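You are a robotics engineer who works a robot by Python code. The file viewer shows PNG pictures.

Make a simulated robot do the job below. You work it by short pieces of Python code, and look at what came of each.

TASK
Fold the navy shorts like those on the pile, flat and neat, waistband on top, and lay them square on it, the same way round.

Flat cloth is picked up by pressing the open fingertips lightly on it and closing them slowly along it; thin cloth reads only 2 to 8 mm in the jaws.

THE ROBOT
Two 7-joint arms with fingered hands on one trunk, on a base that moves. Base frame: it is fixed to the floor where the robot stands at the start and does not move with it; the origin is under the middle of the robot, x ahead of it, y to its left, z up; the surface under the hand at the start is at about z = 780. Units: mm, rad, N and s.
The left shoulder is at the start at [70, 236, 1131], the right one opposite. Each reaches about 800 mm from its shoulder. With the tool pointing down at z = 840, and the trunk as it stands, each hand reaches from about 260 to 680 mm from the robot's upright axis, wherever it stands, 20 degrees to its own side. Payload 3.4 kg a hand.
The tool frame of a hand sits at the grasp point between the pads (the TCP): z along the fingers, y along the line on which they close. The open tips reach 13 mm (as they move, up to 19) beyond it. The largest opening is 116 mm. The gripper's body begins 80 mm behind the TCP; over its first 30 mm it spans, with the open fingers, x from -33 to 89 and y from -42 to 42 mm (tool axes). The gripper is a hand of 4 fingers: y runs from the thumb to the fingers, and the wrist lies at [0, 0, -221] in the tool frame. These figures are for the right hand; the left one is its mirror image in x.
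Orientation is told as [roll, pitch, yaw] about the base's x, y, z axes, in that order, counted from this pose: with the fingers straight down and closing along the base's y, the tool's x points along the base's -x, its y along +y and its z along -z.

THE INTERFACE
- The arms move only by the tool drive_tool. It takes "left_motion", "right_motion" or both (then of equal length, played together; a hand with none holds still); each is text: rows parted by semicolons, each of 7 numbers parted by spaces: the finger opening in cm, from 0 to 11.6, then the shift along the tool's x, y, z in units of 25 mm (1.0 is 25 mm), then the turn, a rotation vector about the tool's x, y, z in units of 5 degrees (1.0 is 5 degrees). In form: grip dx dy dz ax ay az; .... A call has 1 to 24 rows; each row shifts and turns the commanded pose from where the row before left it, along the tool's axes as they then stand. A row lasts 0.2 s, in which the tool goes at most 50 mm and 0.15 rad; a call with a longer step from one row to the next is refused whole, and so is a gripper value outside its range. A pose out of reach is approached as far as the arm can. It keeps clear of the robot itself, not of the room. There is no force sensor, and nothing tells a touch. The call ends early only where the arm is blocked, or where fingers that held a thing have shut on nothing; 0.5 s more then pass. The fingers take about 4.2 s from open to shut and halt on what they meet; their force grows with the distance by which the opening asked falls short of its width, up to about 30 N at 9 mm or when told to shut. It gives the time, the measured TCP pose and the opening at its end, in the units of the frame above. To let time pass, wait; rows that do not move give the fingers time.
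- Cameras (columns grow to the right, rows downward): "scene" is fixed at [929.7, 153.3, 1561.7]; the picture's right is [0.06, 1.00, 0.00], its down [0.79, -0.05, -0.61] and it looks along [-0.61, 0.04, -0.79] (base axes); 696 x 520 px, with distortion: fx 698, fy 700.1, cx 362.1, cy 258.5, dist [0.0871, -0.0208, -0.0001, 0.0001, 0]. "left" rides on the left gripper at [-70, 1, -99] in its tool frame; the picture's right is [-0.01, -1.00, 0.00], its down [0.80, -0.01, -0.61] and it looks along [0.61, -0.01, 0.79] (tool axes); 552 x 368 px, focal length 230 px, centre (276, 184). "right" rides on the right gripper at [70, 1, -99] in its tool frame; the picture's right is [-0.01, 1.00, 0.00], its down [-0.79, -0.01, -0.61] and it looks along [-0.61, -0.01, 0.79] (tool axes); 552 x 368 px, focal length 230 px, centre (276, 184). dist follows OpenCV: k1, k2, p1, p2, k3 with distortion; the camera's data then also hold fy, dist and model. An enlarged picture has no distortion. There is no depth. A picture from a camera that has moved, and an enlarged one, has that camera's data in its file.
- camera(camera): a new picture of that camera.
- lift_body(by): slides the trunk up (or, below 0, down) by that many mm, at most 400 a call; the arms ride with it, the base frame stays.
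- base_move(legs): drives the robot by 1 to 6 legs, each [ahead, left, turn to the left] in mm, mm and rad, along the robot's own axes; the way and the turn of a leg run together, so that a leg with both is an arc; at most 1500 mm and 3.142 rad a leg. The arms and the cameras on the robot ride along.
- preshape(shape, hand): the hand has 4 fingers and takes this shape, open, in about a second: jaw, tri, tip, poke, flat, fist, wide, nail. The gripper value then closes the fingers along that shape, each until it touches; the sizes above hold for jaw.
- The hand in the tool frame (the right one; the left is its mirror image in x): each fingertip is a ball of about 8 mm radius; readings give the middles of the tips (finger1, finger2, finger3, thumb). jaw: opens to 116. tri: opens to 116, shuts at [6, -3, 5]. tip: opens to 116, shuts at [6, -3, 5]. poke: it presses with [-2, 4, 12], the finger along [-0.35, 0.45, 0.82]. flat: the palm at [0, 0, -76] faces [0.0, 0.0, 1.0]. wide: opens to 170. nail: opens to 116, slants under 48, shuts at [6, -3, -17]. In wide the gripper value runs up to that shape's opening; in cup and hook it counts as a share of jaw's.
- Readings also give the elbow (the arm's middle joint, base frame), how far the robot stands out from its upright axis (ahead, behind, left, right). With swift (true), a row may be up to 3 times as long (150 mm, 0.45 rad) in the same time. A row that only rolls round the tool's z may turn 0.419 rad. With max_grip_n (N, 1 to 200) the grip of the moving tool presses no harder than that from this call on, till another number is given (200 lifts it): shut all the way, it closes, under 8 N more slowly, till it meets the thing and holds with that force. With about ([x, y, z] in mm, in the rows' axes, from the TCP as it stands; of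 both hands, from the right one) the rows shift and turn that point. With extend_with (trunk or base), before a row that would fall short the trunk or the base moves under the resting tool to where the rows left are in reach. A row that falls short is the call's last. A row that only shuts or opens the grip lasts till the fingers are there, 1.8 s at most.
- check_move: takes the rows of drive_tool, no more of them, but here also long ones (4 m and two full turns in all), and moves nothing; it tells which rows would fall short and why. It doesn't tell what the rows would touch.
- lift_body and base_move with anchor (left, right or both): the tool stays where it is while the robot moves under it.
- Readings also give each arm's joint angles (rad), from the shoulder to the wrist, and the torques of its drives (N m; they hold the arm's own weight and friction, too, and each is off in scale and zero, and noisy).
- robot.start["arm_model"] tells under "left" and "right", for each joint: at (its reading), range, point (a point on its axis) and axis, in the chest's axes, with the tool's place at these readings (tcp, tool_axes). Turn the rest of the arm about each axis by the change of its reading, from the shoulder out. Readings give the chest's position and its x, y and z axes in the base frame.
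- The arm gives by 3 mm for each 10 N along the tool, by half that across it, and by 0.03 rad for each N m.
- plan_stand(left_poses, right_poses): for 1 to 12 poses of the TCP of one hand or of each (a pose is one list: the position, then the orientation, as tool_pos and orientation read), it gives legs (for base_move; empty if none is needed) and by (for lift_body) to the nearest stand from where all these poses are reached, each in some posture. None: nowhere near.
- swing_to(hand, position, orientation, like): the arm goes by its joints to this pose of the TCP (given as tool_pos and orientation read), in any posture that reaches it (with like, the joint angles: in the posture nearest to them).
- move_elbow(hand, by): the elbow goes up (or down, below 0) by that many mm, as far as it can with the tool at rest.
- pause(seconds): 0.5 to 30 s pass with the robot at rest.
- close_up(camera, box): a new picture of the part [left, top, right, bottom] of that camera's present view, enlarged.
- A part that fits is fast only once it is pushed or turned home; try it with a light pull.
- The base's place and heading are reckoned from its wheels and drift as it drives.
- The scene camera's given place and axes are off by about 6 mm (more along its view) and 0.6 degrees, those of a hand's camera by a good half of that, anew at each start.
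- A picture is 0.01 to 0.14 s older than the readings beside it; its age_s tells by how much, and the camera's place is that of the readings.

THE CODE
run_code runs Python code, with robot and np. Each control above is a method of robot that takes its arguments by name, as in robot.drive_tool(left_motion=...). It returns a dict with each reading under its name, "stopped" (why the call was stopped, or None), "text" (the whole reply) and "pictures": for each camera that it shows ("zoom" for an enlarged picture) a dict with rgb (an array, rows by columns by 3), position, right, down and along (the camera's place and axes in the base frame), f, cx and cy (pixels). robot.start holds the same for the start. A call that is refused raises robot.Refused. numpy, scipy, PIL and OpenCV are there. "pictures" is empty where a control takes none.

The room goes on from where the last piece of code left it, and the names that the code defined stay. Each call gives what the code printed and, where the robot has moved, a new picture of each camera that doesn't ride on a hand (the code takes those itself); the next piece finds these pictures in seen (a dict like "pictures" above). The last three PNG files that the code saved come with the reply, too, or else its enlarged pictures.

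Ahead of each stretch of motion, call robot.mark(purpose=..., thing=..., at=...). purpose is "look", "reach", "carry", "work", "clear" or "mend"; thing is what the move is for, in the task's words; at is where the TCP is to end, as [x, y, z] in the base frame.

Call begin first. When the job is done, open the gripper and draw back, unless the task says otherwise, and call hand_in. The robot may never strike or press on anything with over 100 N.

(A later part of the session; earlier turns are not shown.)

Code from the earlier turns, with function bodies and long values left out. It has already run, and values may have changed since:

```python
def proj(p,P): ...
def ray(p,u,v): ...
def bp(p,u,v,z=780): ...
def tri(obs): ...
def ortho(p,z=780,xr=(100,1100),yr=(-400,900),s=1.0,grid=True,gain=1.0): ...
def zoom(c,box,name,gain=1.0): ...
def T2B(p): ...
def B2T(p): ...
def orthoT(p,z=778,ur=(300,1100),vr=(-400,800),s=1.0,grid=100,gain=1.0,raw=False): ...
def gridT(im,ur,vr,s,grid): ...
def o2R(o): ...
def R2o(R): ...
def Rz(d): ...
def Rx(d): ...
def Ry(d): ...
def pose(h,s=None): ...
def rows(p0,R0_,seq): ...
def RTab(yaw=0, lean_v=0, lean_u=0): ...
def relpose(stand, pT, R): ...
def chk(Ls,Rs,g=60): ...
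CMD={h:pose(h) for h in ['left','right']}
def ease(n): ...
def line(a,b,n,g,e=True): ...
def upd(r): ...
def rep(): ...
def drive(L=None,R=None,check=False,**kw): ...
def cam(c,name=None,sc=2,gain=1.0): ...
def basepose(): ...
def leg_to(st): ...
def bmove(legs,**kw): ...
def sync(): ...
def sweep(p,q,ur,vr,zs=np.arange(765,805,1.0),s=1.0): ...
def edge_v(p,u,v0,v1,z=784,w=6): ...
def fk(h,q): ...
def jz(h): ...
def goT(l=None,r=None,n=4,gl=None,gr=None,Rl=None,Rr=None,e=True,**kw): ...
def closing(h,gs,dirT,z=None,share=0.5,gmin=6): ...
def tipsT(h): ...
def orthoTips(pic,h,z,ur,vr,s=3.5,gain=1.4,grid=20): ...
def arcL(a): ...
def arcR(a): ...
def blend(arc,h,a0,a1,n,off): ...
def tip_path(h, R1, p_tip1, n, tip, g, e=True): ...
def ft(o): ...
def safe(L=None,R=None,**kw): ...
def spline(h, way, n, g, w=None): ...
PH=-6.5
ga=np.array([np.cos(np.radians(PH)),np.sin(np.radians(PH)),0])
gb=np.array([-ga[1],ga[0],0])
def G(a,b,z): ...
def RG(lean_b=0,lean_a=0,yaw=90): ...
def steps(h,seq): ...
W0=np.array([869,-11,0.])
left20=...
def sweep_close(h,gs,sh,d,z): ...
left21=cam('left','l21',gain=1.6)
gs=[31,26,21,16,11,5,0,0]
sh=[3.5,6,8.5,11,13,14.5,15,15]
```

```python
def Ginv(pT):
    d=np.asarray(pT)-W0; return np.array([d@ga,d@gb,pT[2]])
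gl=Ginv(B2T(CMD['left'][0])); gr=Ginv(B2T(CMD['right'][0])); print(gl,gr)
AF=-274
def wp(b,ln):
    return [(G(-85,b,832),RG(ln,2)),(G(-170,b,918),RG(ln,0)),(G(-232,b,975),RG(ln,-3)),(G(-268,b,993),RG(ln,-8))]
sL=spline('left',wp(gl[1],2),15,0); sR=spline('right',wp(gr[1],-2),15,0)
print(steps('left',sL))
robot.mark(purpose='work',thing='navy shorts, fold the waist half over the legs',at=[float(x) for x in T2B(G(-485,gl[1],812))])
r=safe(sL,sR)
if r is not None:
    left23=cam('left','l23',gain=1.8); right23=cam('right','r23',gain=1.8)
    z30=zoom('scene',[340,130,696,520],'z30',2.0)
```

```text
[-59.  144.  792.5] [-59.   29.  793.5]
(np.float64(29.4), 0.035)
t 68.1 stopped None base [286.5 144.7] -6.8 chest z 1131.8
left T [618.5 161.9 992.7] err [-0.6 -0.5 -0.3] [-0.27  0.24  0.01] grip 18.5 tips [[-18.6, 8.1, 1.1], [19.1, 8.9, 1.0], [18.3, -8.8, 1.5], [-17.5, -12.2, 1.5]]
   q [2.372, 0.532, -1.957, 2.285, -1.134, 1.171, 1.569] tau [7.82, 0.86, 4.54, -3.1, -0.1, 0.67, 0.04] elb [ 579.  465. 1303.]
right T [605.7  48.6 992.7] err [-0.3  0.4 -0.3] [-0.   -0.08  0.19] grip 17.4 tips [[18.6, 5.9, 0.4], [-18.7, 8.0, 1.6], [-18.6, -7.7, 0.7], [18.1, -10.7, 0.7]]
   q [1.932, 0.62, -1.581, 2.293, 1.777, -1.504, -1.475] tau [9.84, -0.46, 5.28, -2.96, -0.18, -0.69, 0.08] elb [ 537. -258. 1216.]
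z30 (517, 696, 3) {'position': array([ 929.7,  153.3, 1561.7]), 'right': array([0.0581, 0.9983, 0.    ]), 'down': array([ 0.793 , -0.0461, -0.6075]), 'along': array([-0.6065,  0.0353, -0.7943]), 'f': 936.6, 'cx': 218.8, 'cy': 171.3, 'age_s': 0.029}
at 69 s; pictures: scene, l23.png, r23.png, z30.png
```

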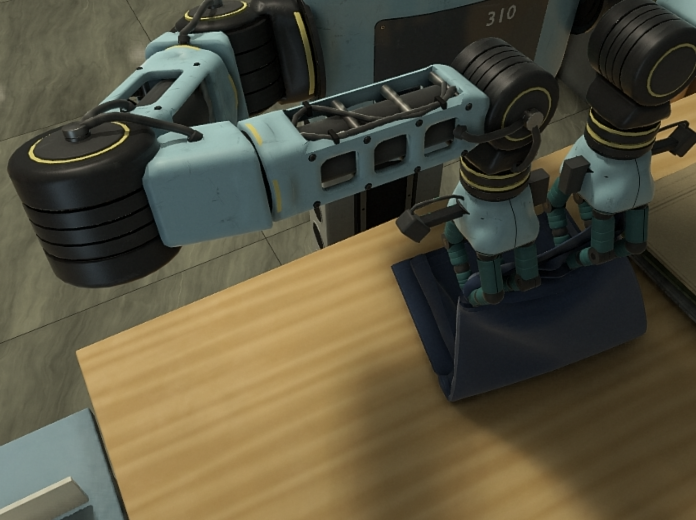

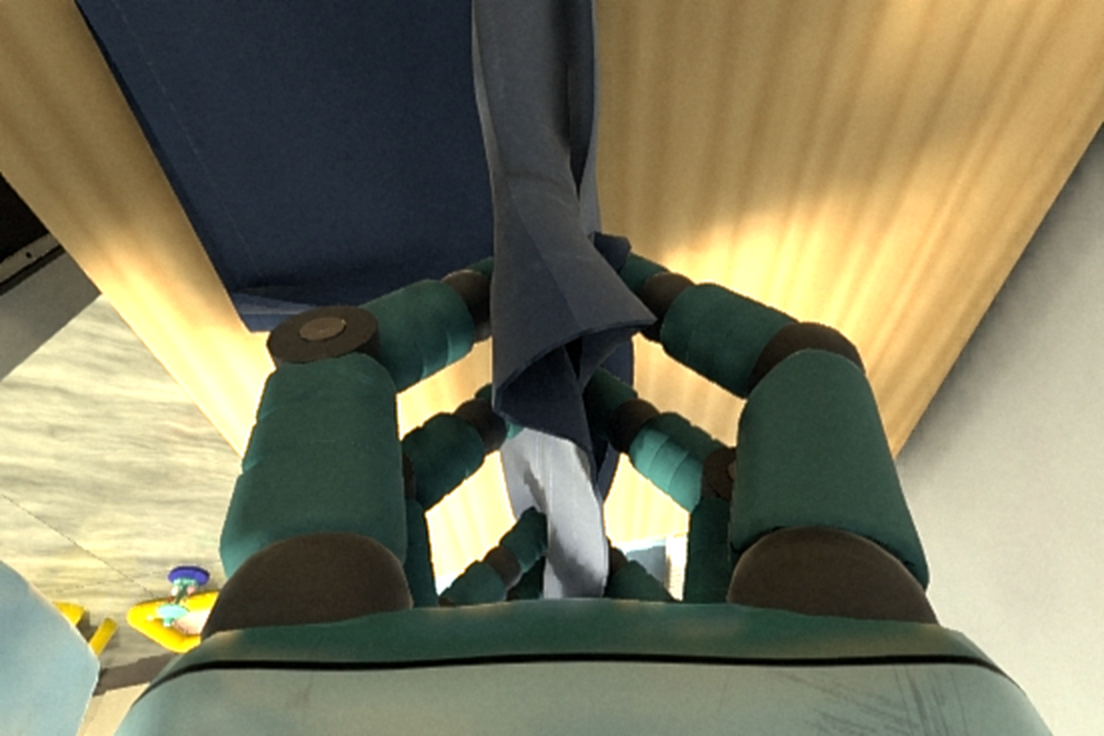

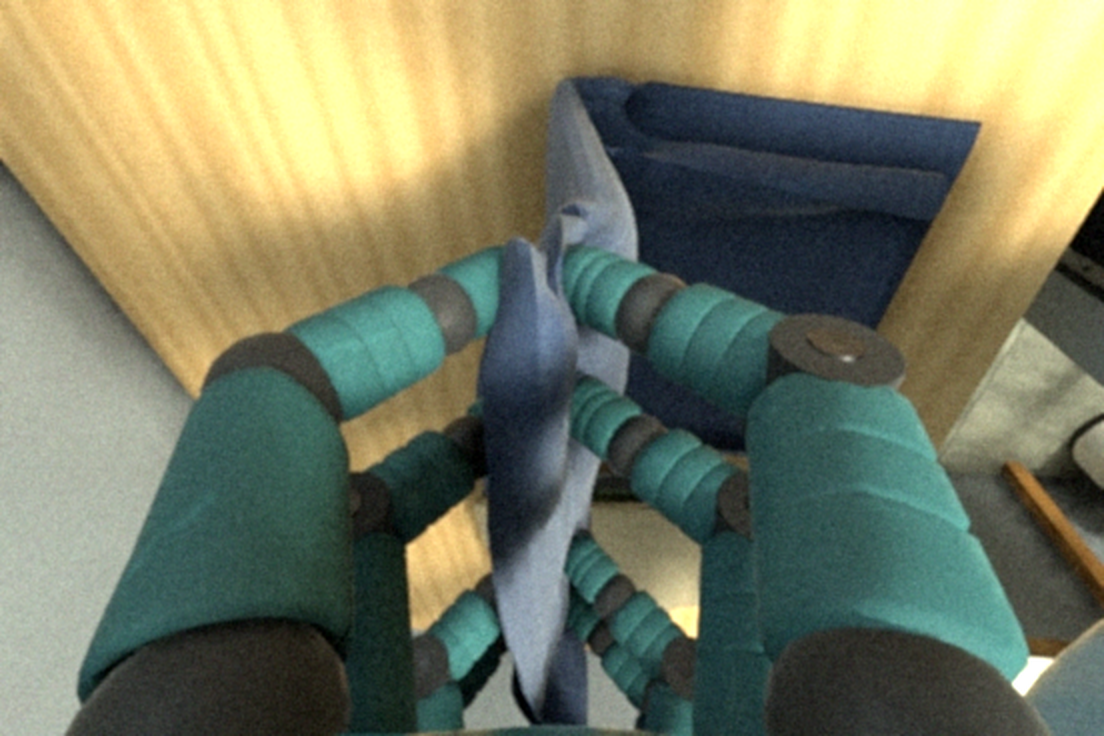

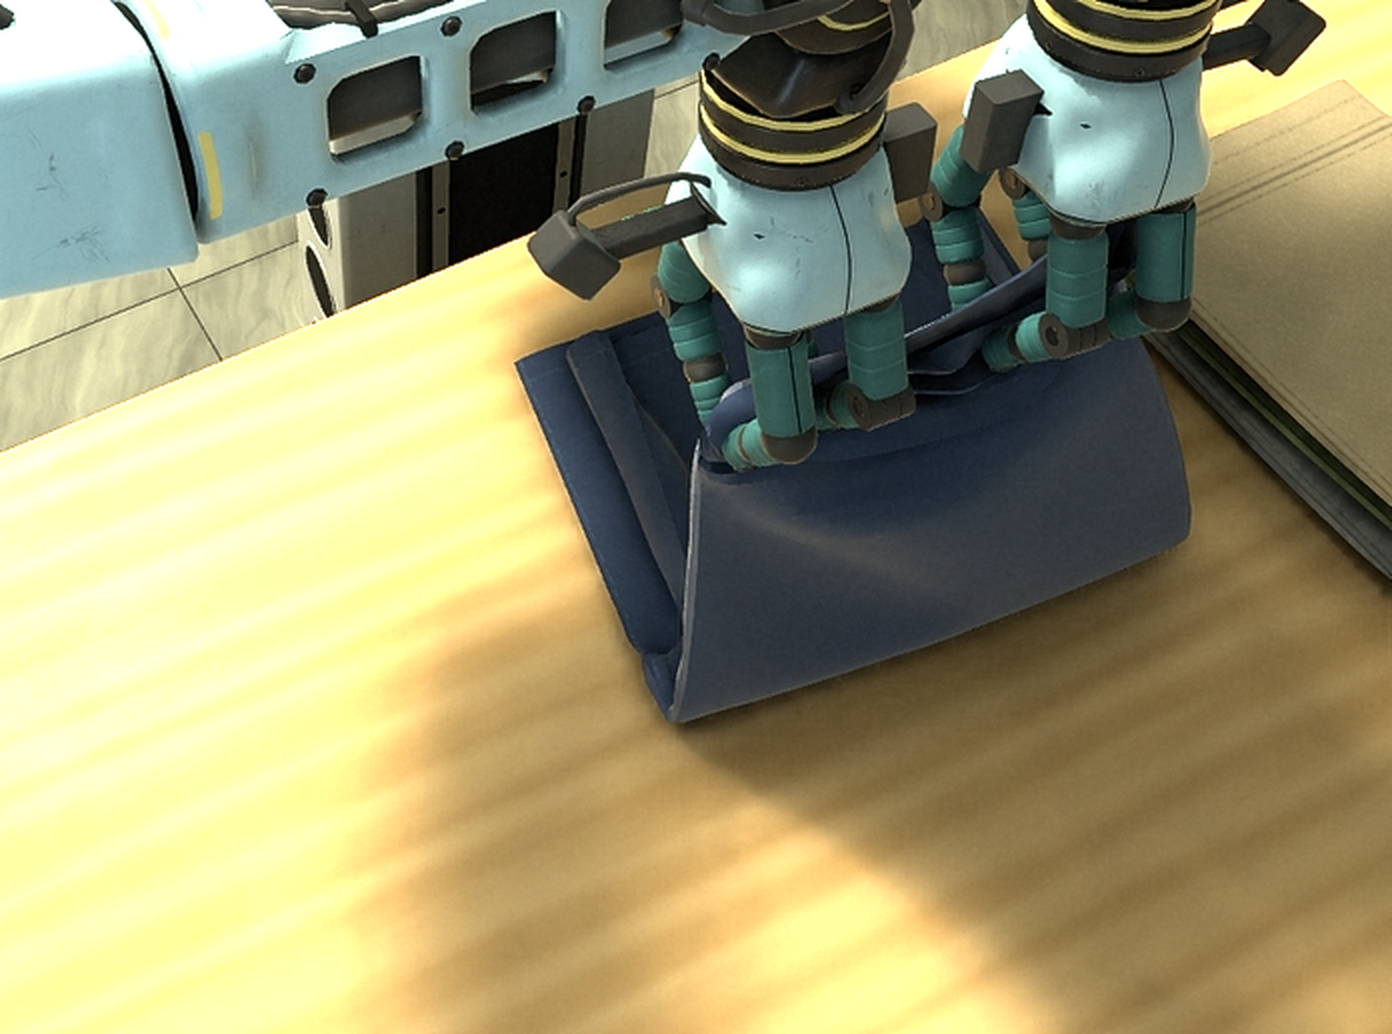

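```python
for stD in [(20,175,PH),(40,175,PH),(60,175,PH)]:
  for ln in (35,45):
    def seqs(b,s,b2):
        W=[(G(-268,b,993),RG(s,-8)),(G(-380,b,915),RG(s,-25)),(G(-485,b,812),RG(s,-ln)),(G(-545,b,850),RG(s,-ln)),(G(-400,b2,900),RG(0,0)),(G(-295,b2,795),RG(0,3))]
        return [relpose(stD,*w) for w in W]
    print(stD,ln,chk(seqs(144,2,255),seqs(29,-2,40),0)[:330])
print(B2T(bp(right23,980/2,122/2,790)).round(1),Ginv(B2T(bp(right23,980/2,122/2,790))).round(1),Ginv(B2T(bp(left23,249/2,330/2,784))).round(1),Ginv(B2T(bp(left23,76/2,0,784))).round(1))
```

```text
(20, 175, -6.5) 35 right hand would fall short: row 4 (row 4: joint 4 at its end (1 is at the shoulder); short by 7.0 mm and 0.0 rad; another posture of the arm reaches the last pose; with extend_with the robot looks for a place from which the rows are in reach)
(20, 175, -6.5) 45 left hand would fall short: row 4, 5 (row 4: the arm would meet the robot's body; short by 9.0 mm and 0.0 rad; another posture of the arm reaches the last pose; with extend_with the robot looks for a place from which the rows are in reach) | right hand would fall short: row 4 (row 4: joint 4 at its end (1 is at the shoulder); sh
(40, 175, -6.5) 35 left hand would fall short: row 4, 5 (row 4: joint 4 at its end (1 is at the shoulder); short by 13.0 mm and 0.0 rad; another posture of the arm reaches the last pose; with extend_with the robot looks for a place from which the rows are in reach) | right hand would fall short: row 4 (row 4: joint 4 at its end (1 is at the should
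(40, 175, -6.5) 45 left hand would fall short: row 4, 5 (row 4: the arm would meet the robot's body; short by 33.0 mm and 0.0 rad; another posture of the arm reaches the last pose; with extend_with the robot looks for a place from which the rows are in reach) | right hand would fall short: row 4, 5 (row 4: the arm would meet the robot's body; shor
(60, 175, -6.5) 35 left hand would fall short: row 4, 5 (row 4: joint 4 at its end (1 is at the shoulder); short by 24.0 mm and 0.0 rad; another posture of the arm reaches the last pose; with extend_with the robot looks for a place from which the rows are in reach) | right hand would fall short: row 4, 5 (row 4: joint 4 at its end (1 is at the sho
(60, 175, -6.5) 45 left hand would fall short: row 4, 5 (row 4: the arm would meet the robot's body; short by 56.0 mm and 0.0 rad; another posture of the arm reaches the last pose; with extend_with the robot looks for a place from which the rows are in reach) | right hand would fall short: row 4, 5 (row 4: the arm would meet the robot's body; shor
[406.8  54.4 790. ] [-466.6   12.7  790. ] [-463.1   22.5  784. ] [-467.3  211.2  784. ]
at 69 s; pictures: scene
```

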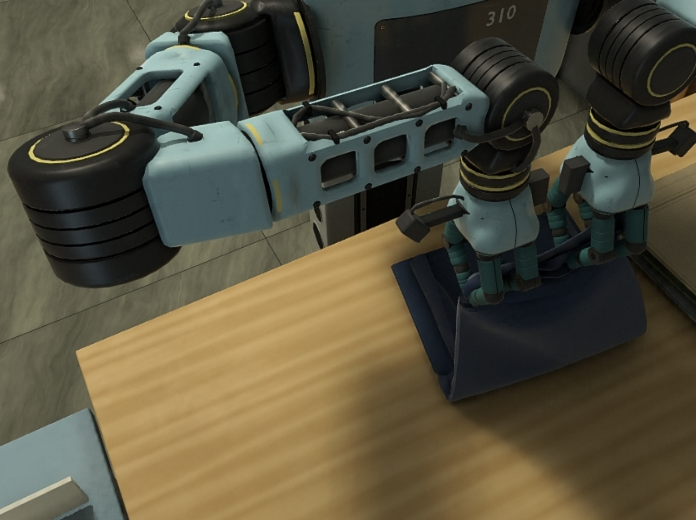

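```python
stD=(20,175,PH)
lg=leg_to(stD); print(lg)
r=bmove([lg],anchor='both'); sync()
left24=cam('left','l24',gain=1.8); right24=cam('right','r24',gain=1.8)
```

```text
[-268.2, -0.7, 0.0049]
t 74.4 stopped None base [ 33.8 176.3] -6.2 chest z 1131.5
left T [625.  160.2 993. ] err [ 5.9 -2.2  0. ] [-0.12 -0.01  0.08] grip 18.5 tips [[-18.6, 8.1, 1.1], [19.1, 8.9, 1.0], [18.3, -8.8, 1.5], [-17.5, -12.2, 1.5]]
   q [1.972, 0.175, -1.993, 1.07, -1.134, 1.353, 0.801] tau [13.4, 1.72, 4.86, -3.4, -0.52, 0.07, 0.04] elb [ 382.  393. 1228.]
right T [612.5  47.3 993.3] err [ 6.5 -0.9  0.3] [0.03 0.21 0.03] grip 17.4 tips [[18.6, 5.9, 0.4], [-18.7, 8.0, 1.6], [-18.6, -7.7, 0.7], [18.1, -10.7, 0.7]]
   q [1.778, 0.241, -1.642, 1.077, 1.679, -1.529, -2.304] tau [15.55, 0.51, 5.17, -2.09, -0.62, -0.25, 0.13] elb [ 333. -135. 1186.]
at 74 s; pictures: scene, l24.png, r24.png
```

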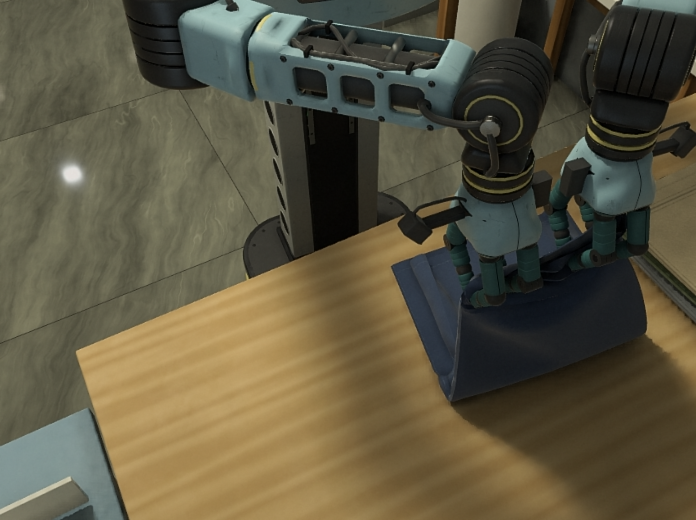

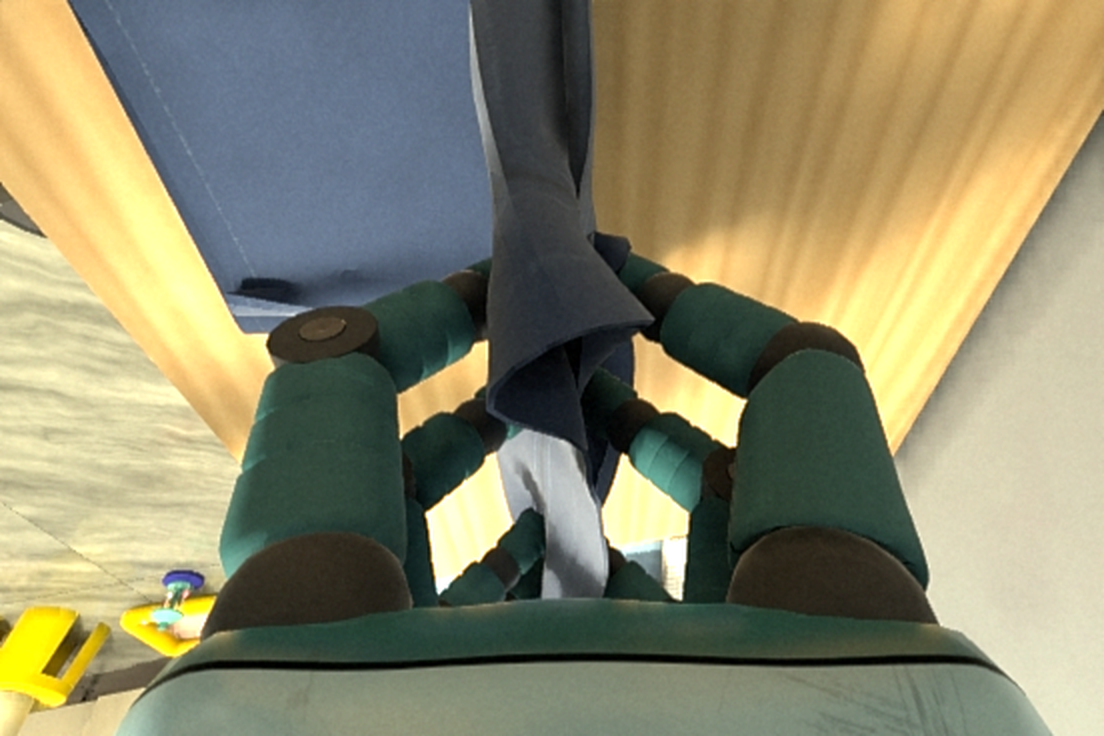

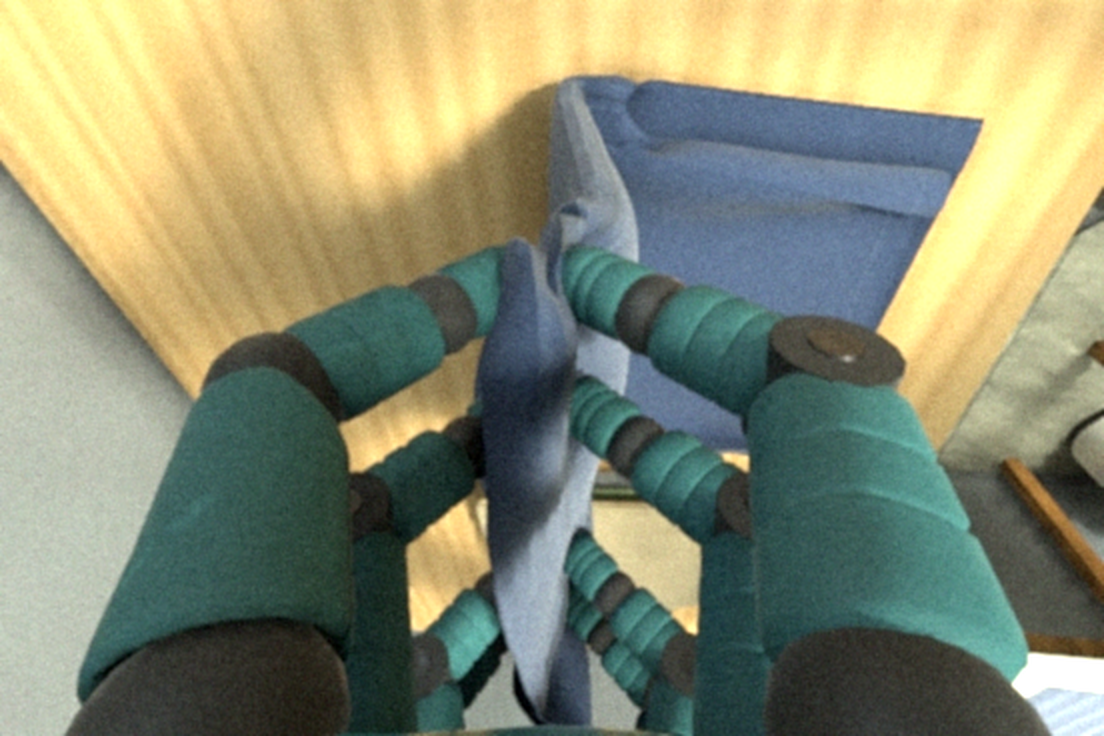

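```python
d1=B2T(bp(right24,982/2,119/2,790))-B2T(bp(right23,980/2,122/2,790)); d2=B2T(bp(left24,243/2,333/2,784))-B2T(bp(left23,249/2,330/2,784)); print(d1,d2)
W0=W0+(d1+d2)/2
gl=Ginv(B2T(CMD['left'][0])); gr=Ginv(B2T(CMD['right'][0])); print(gl,gr)
def wp(b,ln):
    return [(G(-310,b,982),RG(ln,-14)),(G(-385,b,918),RG(ln,-24)),(G(-450,b,856),RG(ln,-32)),(G(-479,b,816),RG(ln,-35))]
sL=spline('left',wp(145,2),15,0); sR=spline('right',wp(30,-2),15,0)
print(steps('left',sL))
r=safe(sL,sR)
if r is not None:
    left25=cam('left','l25',gain=1.6); right25=cam('right','r25',gain=1.6)
    z31=zoom('scene',[360,130,680,420],'z31',2.0)
```

```text
[ 4.56880431 -1.77486296  0.        ] [ 3.20095158 -2.67610605  0.        ]
[-265.9692126   144.23613568  993.        ] [-265.59221258   30.64662089  993.3       ]
(np.float64(29.0), 0.049)
t 77.9 stopped None base [ 34.  176.3] -6.2 chest z 1132.1
left T [412.9 184.6 816. ] err [-0.5 -0.5  0. ] [-0.09  0.23 -0.22] grip 17.4 tips [[-19.2, 6.3, 0.9], [19.5, 8.9, 1.0], [18.3, -8.8, 1.5], [-17.8, -13.9, 2.0]]
   q [1.957, 0.157, -2.358, 2.314, -2.368, 1.162, 2.436] tau [7.61, 0.35, 3.5, -0.41, 0.1, 0.79, 0.06] elb [ 387.  394. 1216.]
right T [399.8  71.3 816.1] err [-0.6  0.5  0.1] [ 0.13  0.09 -0.21] grip 17.0 tips [[18.6, 5.9, 0.4], [-18.5, 7.6, 1.6], [-18.6, -7.7, 0.7], [18.0, -10.3, 2.8]]
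   q [1.552, 0.475, -2.077, 2.33, 0.6, -1.452, -1.056] tau [9.2, -0.02, 4.45, 0.0, -0.13, -0.71, 0.1] elb [ 313. -199. 1113.]
z31 (517, 696, 3) {'position': array([ 929.7,  153.3, 1561.7]), 'right': array([0.0581, 0.9983, 0.    ]), 'down': array([ 0.793 , -0.0461, -0.6075]), 'along': array([-0.6065,  0.0353, -0.7943]), 'f': 1253.4, 'cx': 69.1, 'cy': 229.2, 'age_s': 0.034}
at 78 s; pictures: scene, l25.png, r25.png, z31.png
```

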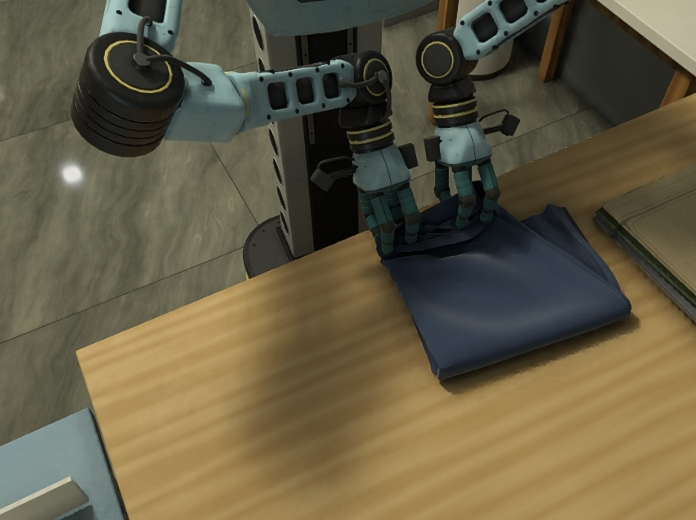

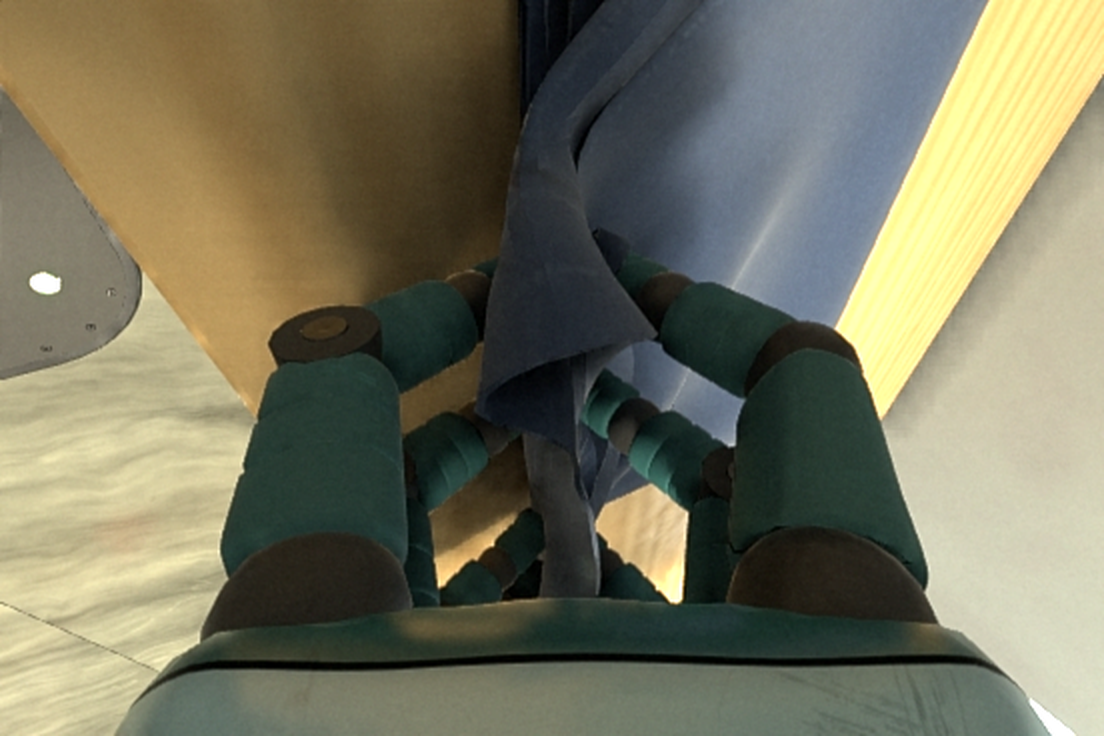

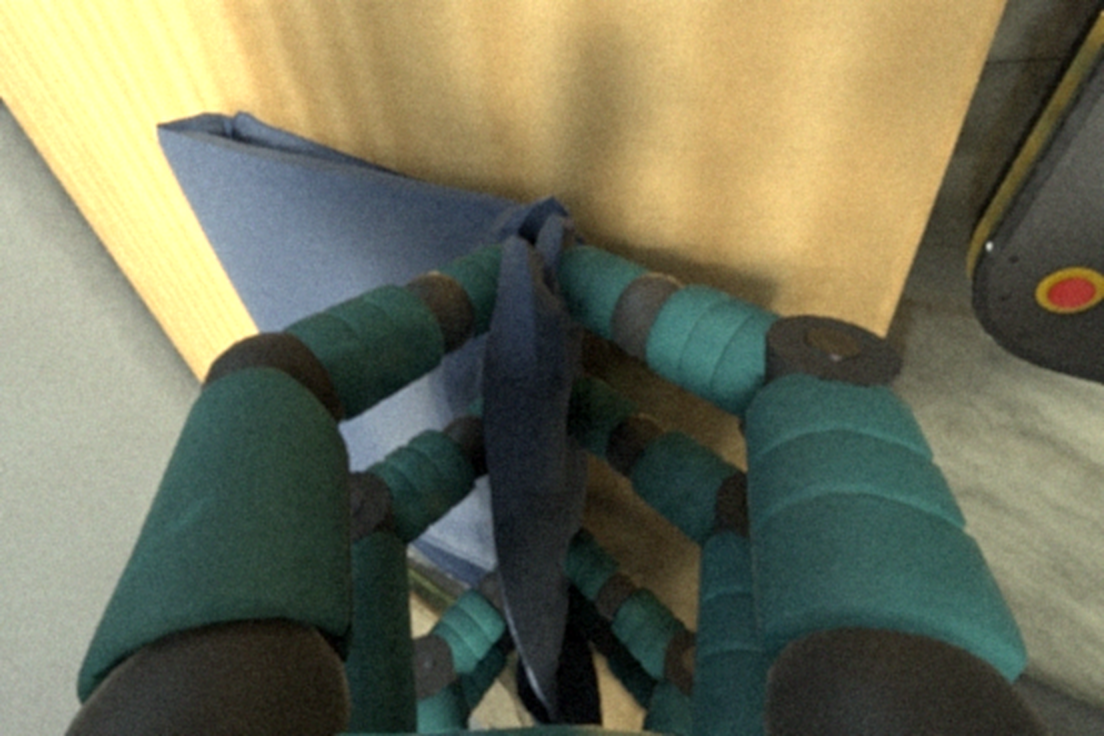

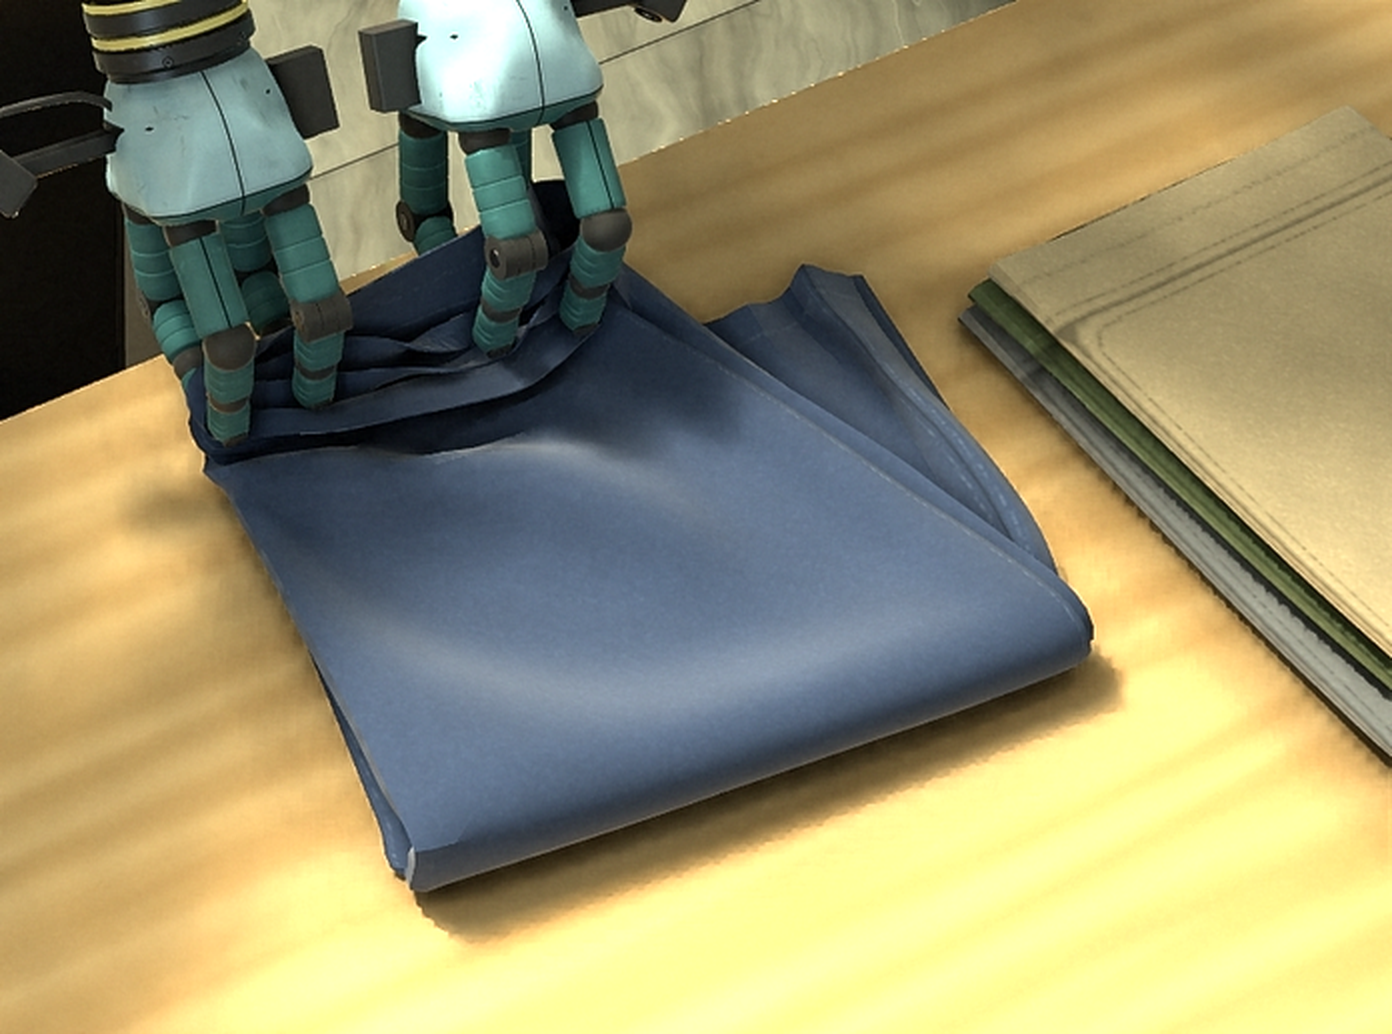

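```python
print('fold right end',ft([(z31,420/2,890/2),(right25,158/2,126/2)]))
for z in (790,800,810): print(z,Ginv(B2T(bp(z31,420/2,890/2,z))).round(1),Ginv(B2T(bp(z31,1090/2,655/2,z))).round(1))
print('hem corner',Ginv(B2T(bp(z31,862/2,276/2,786))).round(1))
robot.mark(purpose='clear',thing='navy shorts, let go of the waistband',at=[float(x) for x in T2B(G(-545,145,850))])
gs=[22,27,32,37,42,47,52,52]
sL=spline('left',[(G(-480,145,815),RG(2,-33))],8,gs); sR=spline('right',[(G(-480,30,815),RG(-2,-33))],8,gs)
r=safe(sL,sR)
if r is not None:
    left26=cam('left','l26',gain=1.8); right26=cam('right','r26',gain=1.8)
    z32=zoom('scene',[350,150,590,330],'z32',2.4)
```

```text
fold right end (array([606. ,  14.1, 811.3]), [array([-1.3,  0.7]), array([0.2, 1.3])])
790 [-277.7    4.6  790. ] [-273.   273.6  790. ]
800 [-273.4    1.5  800. ] [-268.6  267.   800. ]
810 [-269.    -1.6  810. ] [-264.3  260.4  810. ]
hem corner [-466.1  297.7  786. ]
t 79.7 stopped None base [ 34.  176.3] -6.2 chest z 1132.1
left T [412.1 184.6 814.8] err [-0.2 -0.6 -0.2] [ 0.08 -0.3   0.09] grip 51.4 tips [[-18.7, 34.7, 4.2], [18.7, 32.9, 4.6], [19.0, -33.8, 4.6], [-17.7, -34.3, 5.4]]
   q [1.958, 0.166, -2.351, 2.306, -2.337, 1.14, 2.41] tau [8.38, 0.99, 4.04, 0.0, -0.38, 0.34, 0.04] elb [ 387.  397. 1217.]
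right T [398.6  71.  815.2] err [-0.7  0.1  0.2] [ 0.1  -0.19 -0.22] grip 51.8 tips [[19.4, 33.3, 5.2], [-19.2, 34.0, 4.7], [-19.6, -32.6, 3.7], [17.9, -33.4, 4.9]]
   q [1.555, 0.487, -2.066, 2.325, 0.637, -1.431, -1.079] tau [10.29, 0.37, 5.02, 0.38, -0.57, -0.2, 0.01] elb [ 312. -202. 1115.]
z32 (517, 696, 3) {'position': array([ 929.7,  153.3, 1561.7]), 'right': array([0.0581, 0.9983, 0.    ]), 'down': array([ 0.793 , -0.0461, -0.6075]), 'along': array([-0.6065,  0.0353, -0.7943]), 'f': 2015.0, 'cx': 39.4, 'cy': 311.6, 'age_s': 0.048}
at 80 s; pictures: scene, l26.png, r26.png, z32.png
```

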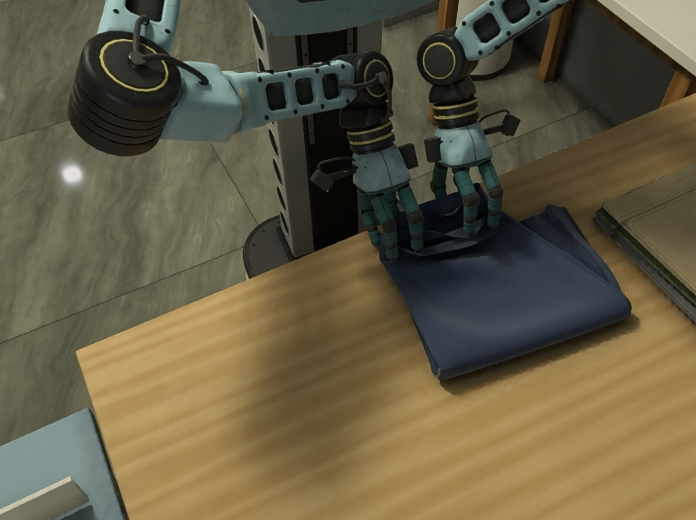

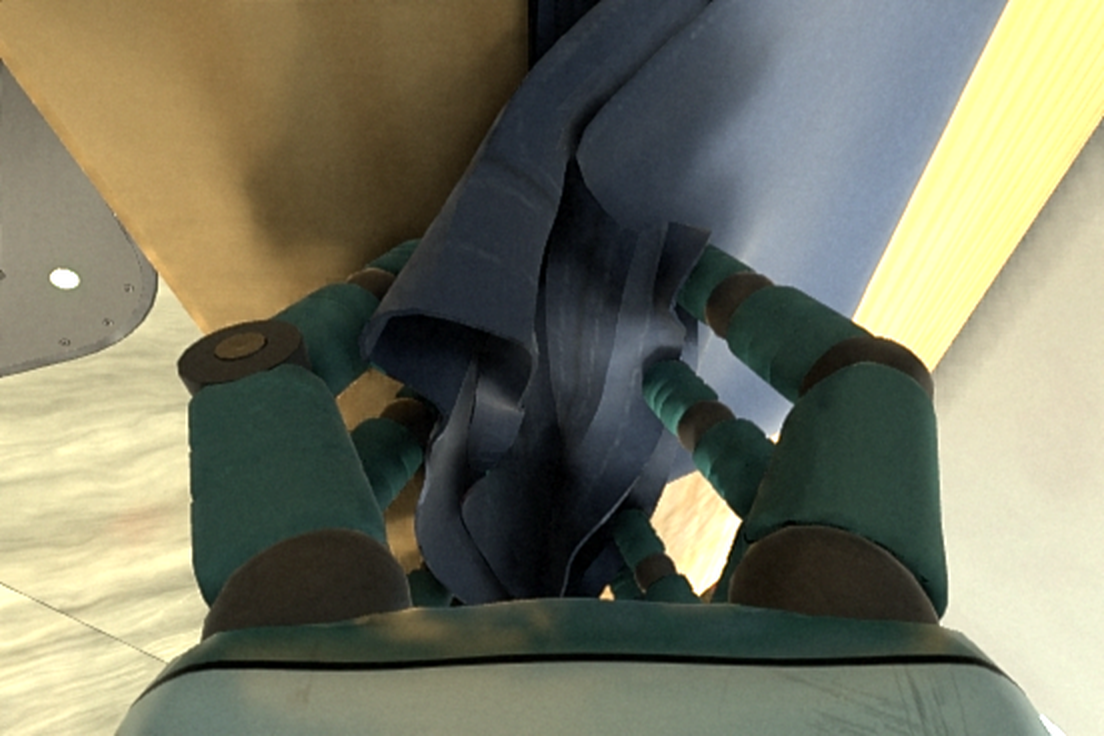

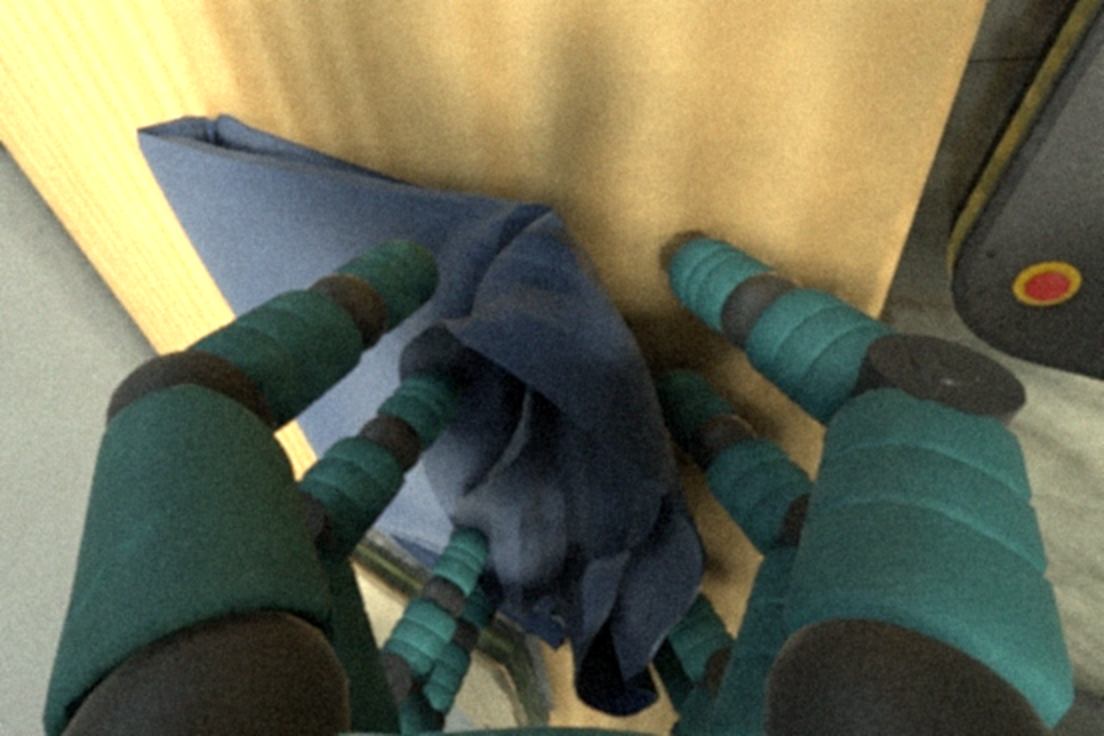

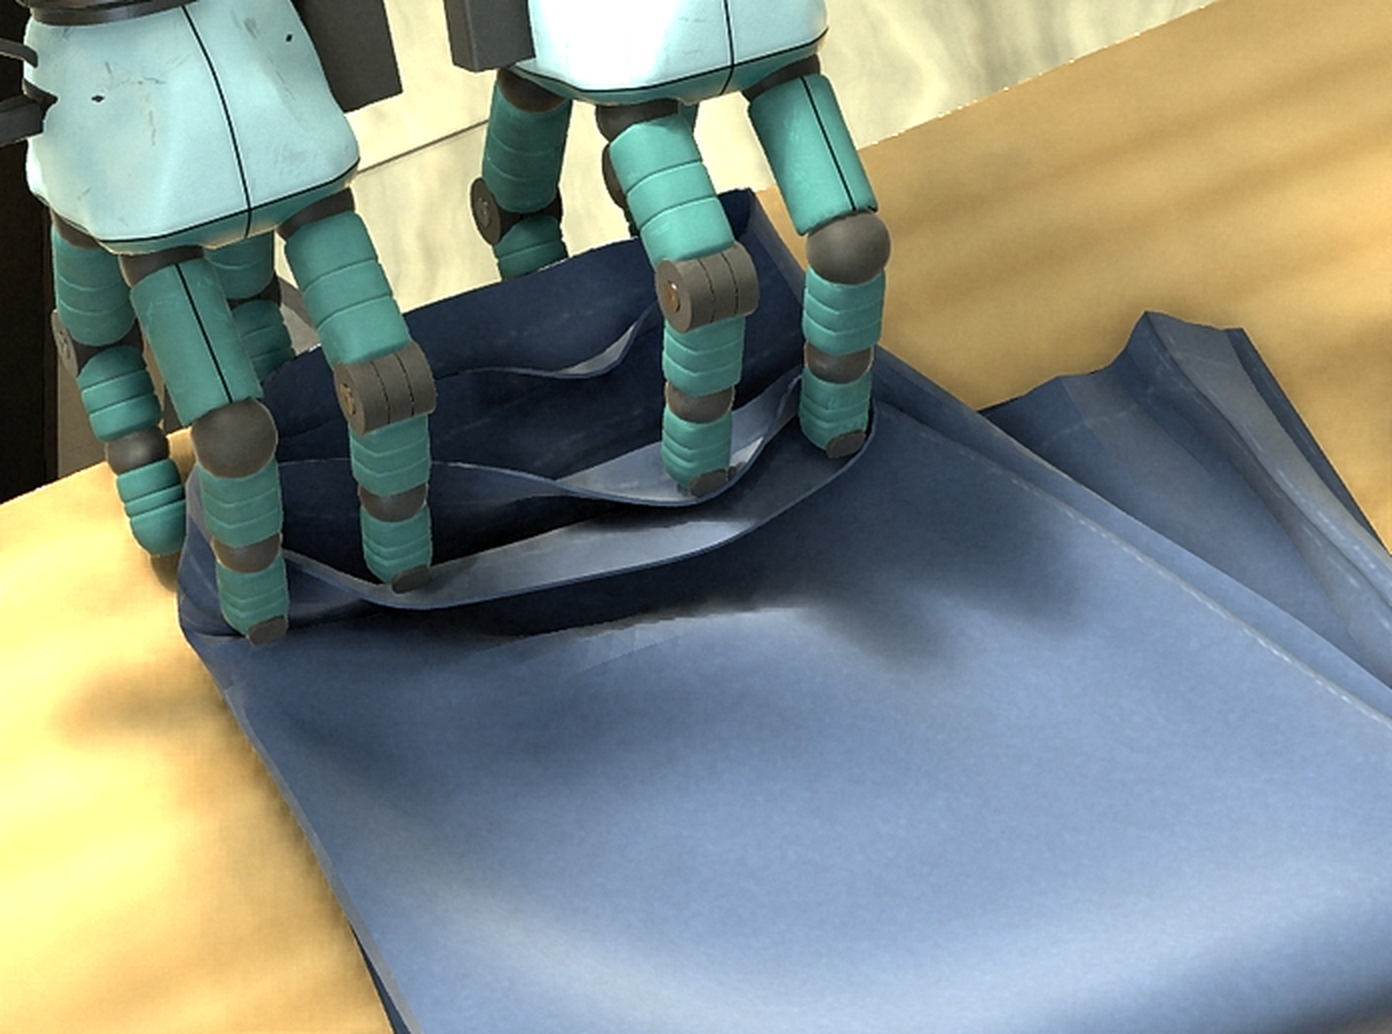

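```python
gs=[57,62,67,72,77,80,80]
def tcp_from_upper(a,b,z,R,g):
    return G(a,b,z)-B2T(R@np.array([0,-(g/2+8),5]))
RLx,RRx=RG(2,-10),RG(-2,-10)
pl=tcp_from_upper(-414,145,817,RLx,80); pr=tcp_from_upper(-414,30,817,RRx,80); print(Ginv(pl),Ginv(pr))
sL=spline('left',[(tcp_from_upper(-425,145,830,RG(2,-22),68),RG(2,-22)),(pl,RLx)],7,gs); sR=spline('right',[(tcp_from_upper(-425,30,830,RG(-2,-22),68),RG(-2,-22)),(pr,RRx)],7,gs)
robot.mark(purpose='work',thing='navy shorts, lay the waistband flat',at=[float(x) for x in T2B(G(-570,145,815))])
r=safe(sL,sR)
if r is not None:
    print(np.array([Ginv(t) for t in np.r_[tipsT('left'),tipsT('right')]]).round())
    left27=cam('left','l27',gain=1.8); right27=cam('right','r27',gain=1.8)
    z33=zoom('scene',[350,150,590,330],'z33',2.4)
```

```text
[-462.13901303  144.88095524  813.59100417] [-462.13901303   30.11904476  813.59100417]
t 81.7 stopped None base [ 34.  176.3] -6.2 chest z 1131.6
left T [430.  182.6 813.8] err [-0.2 -0.4  0.2] [-0.01 -0.03 -0.21] grip 79.5 tips [[-19.2, 48.9, 4.6], [18.9, 47.5, 4.6], [19.5, -48.1, 4.1], [-17.8, -48.5, 4.5]]
   q [1.957, 0.332, -2.265, 2.049, -1.691, 0.892, 1.691] tau [9.32, 0.7, 5.17, -1.58, -0.16, -0.1, 0.06] elb [ 384.  440. 1215.]
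right T [416.4  69.1 813.5] err [-0.7  0.1 -0.1] [-0.12 -0.07 -0.1 ] grip 79.5 tips [[19.9, 48.2, 5.1], [-19.2, 48.5, 5.5], [-19.0, -48.8, 4.3], [16.7, -47.7, 4.9]]
   q [1.592, 0.546, -1.916, 2.065, 1.236, -1.236, -1.538] tau [11.41, -0.47, 6.06, -0.58, -0.25, -0.08, 0.12] elb [ 305. -215. 1127.]
[[-510.  163.  800.]
 [-508.  125.  802.]
 [-414.  125.  819.]
 [-414.  162.  817.]
 [-509.   11.  799.]
 [-510.   50.  800.]
 [-414.   49.  818.]
 [-415.   13.  816.]]
z33 (517, 696, 3) {'position': array([ 929.7,  153.3, 1561.7]), 'right': array([0.0581, 0.9983, 0.    ]), 'down': array([ 0.793 , -0.0461, -0.6075]), 'along': array([-0.6065,  0.0353, -0.7943]), 'f': 2015.0, 'cx': 39.4, 'cy': 311.6, 'age_s': 0.032}
at 82 s; pictures: scene, l27.png, r27.png, z33.png
```

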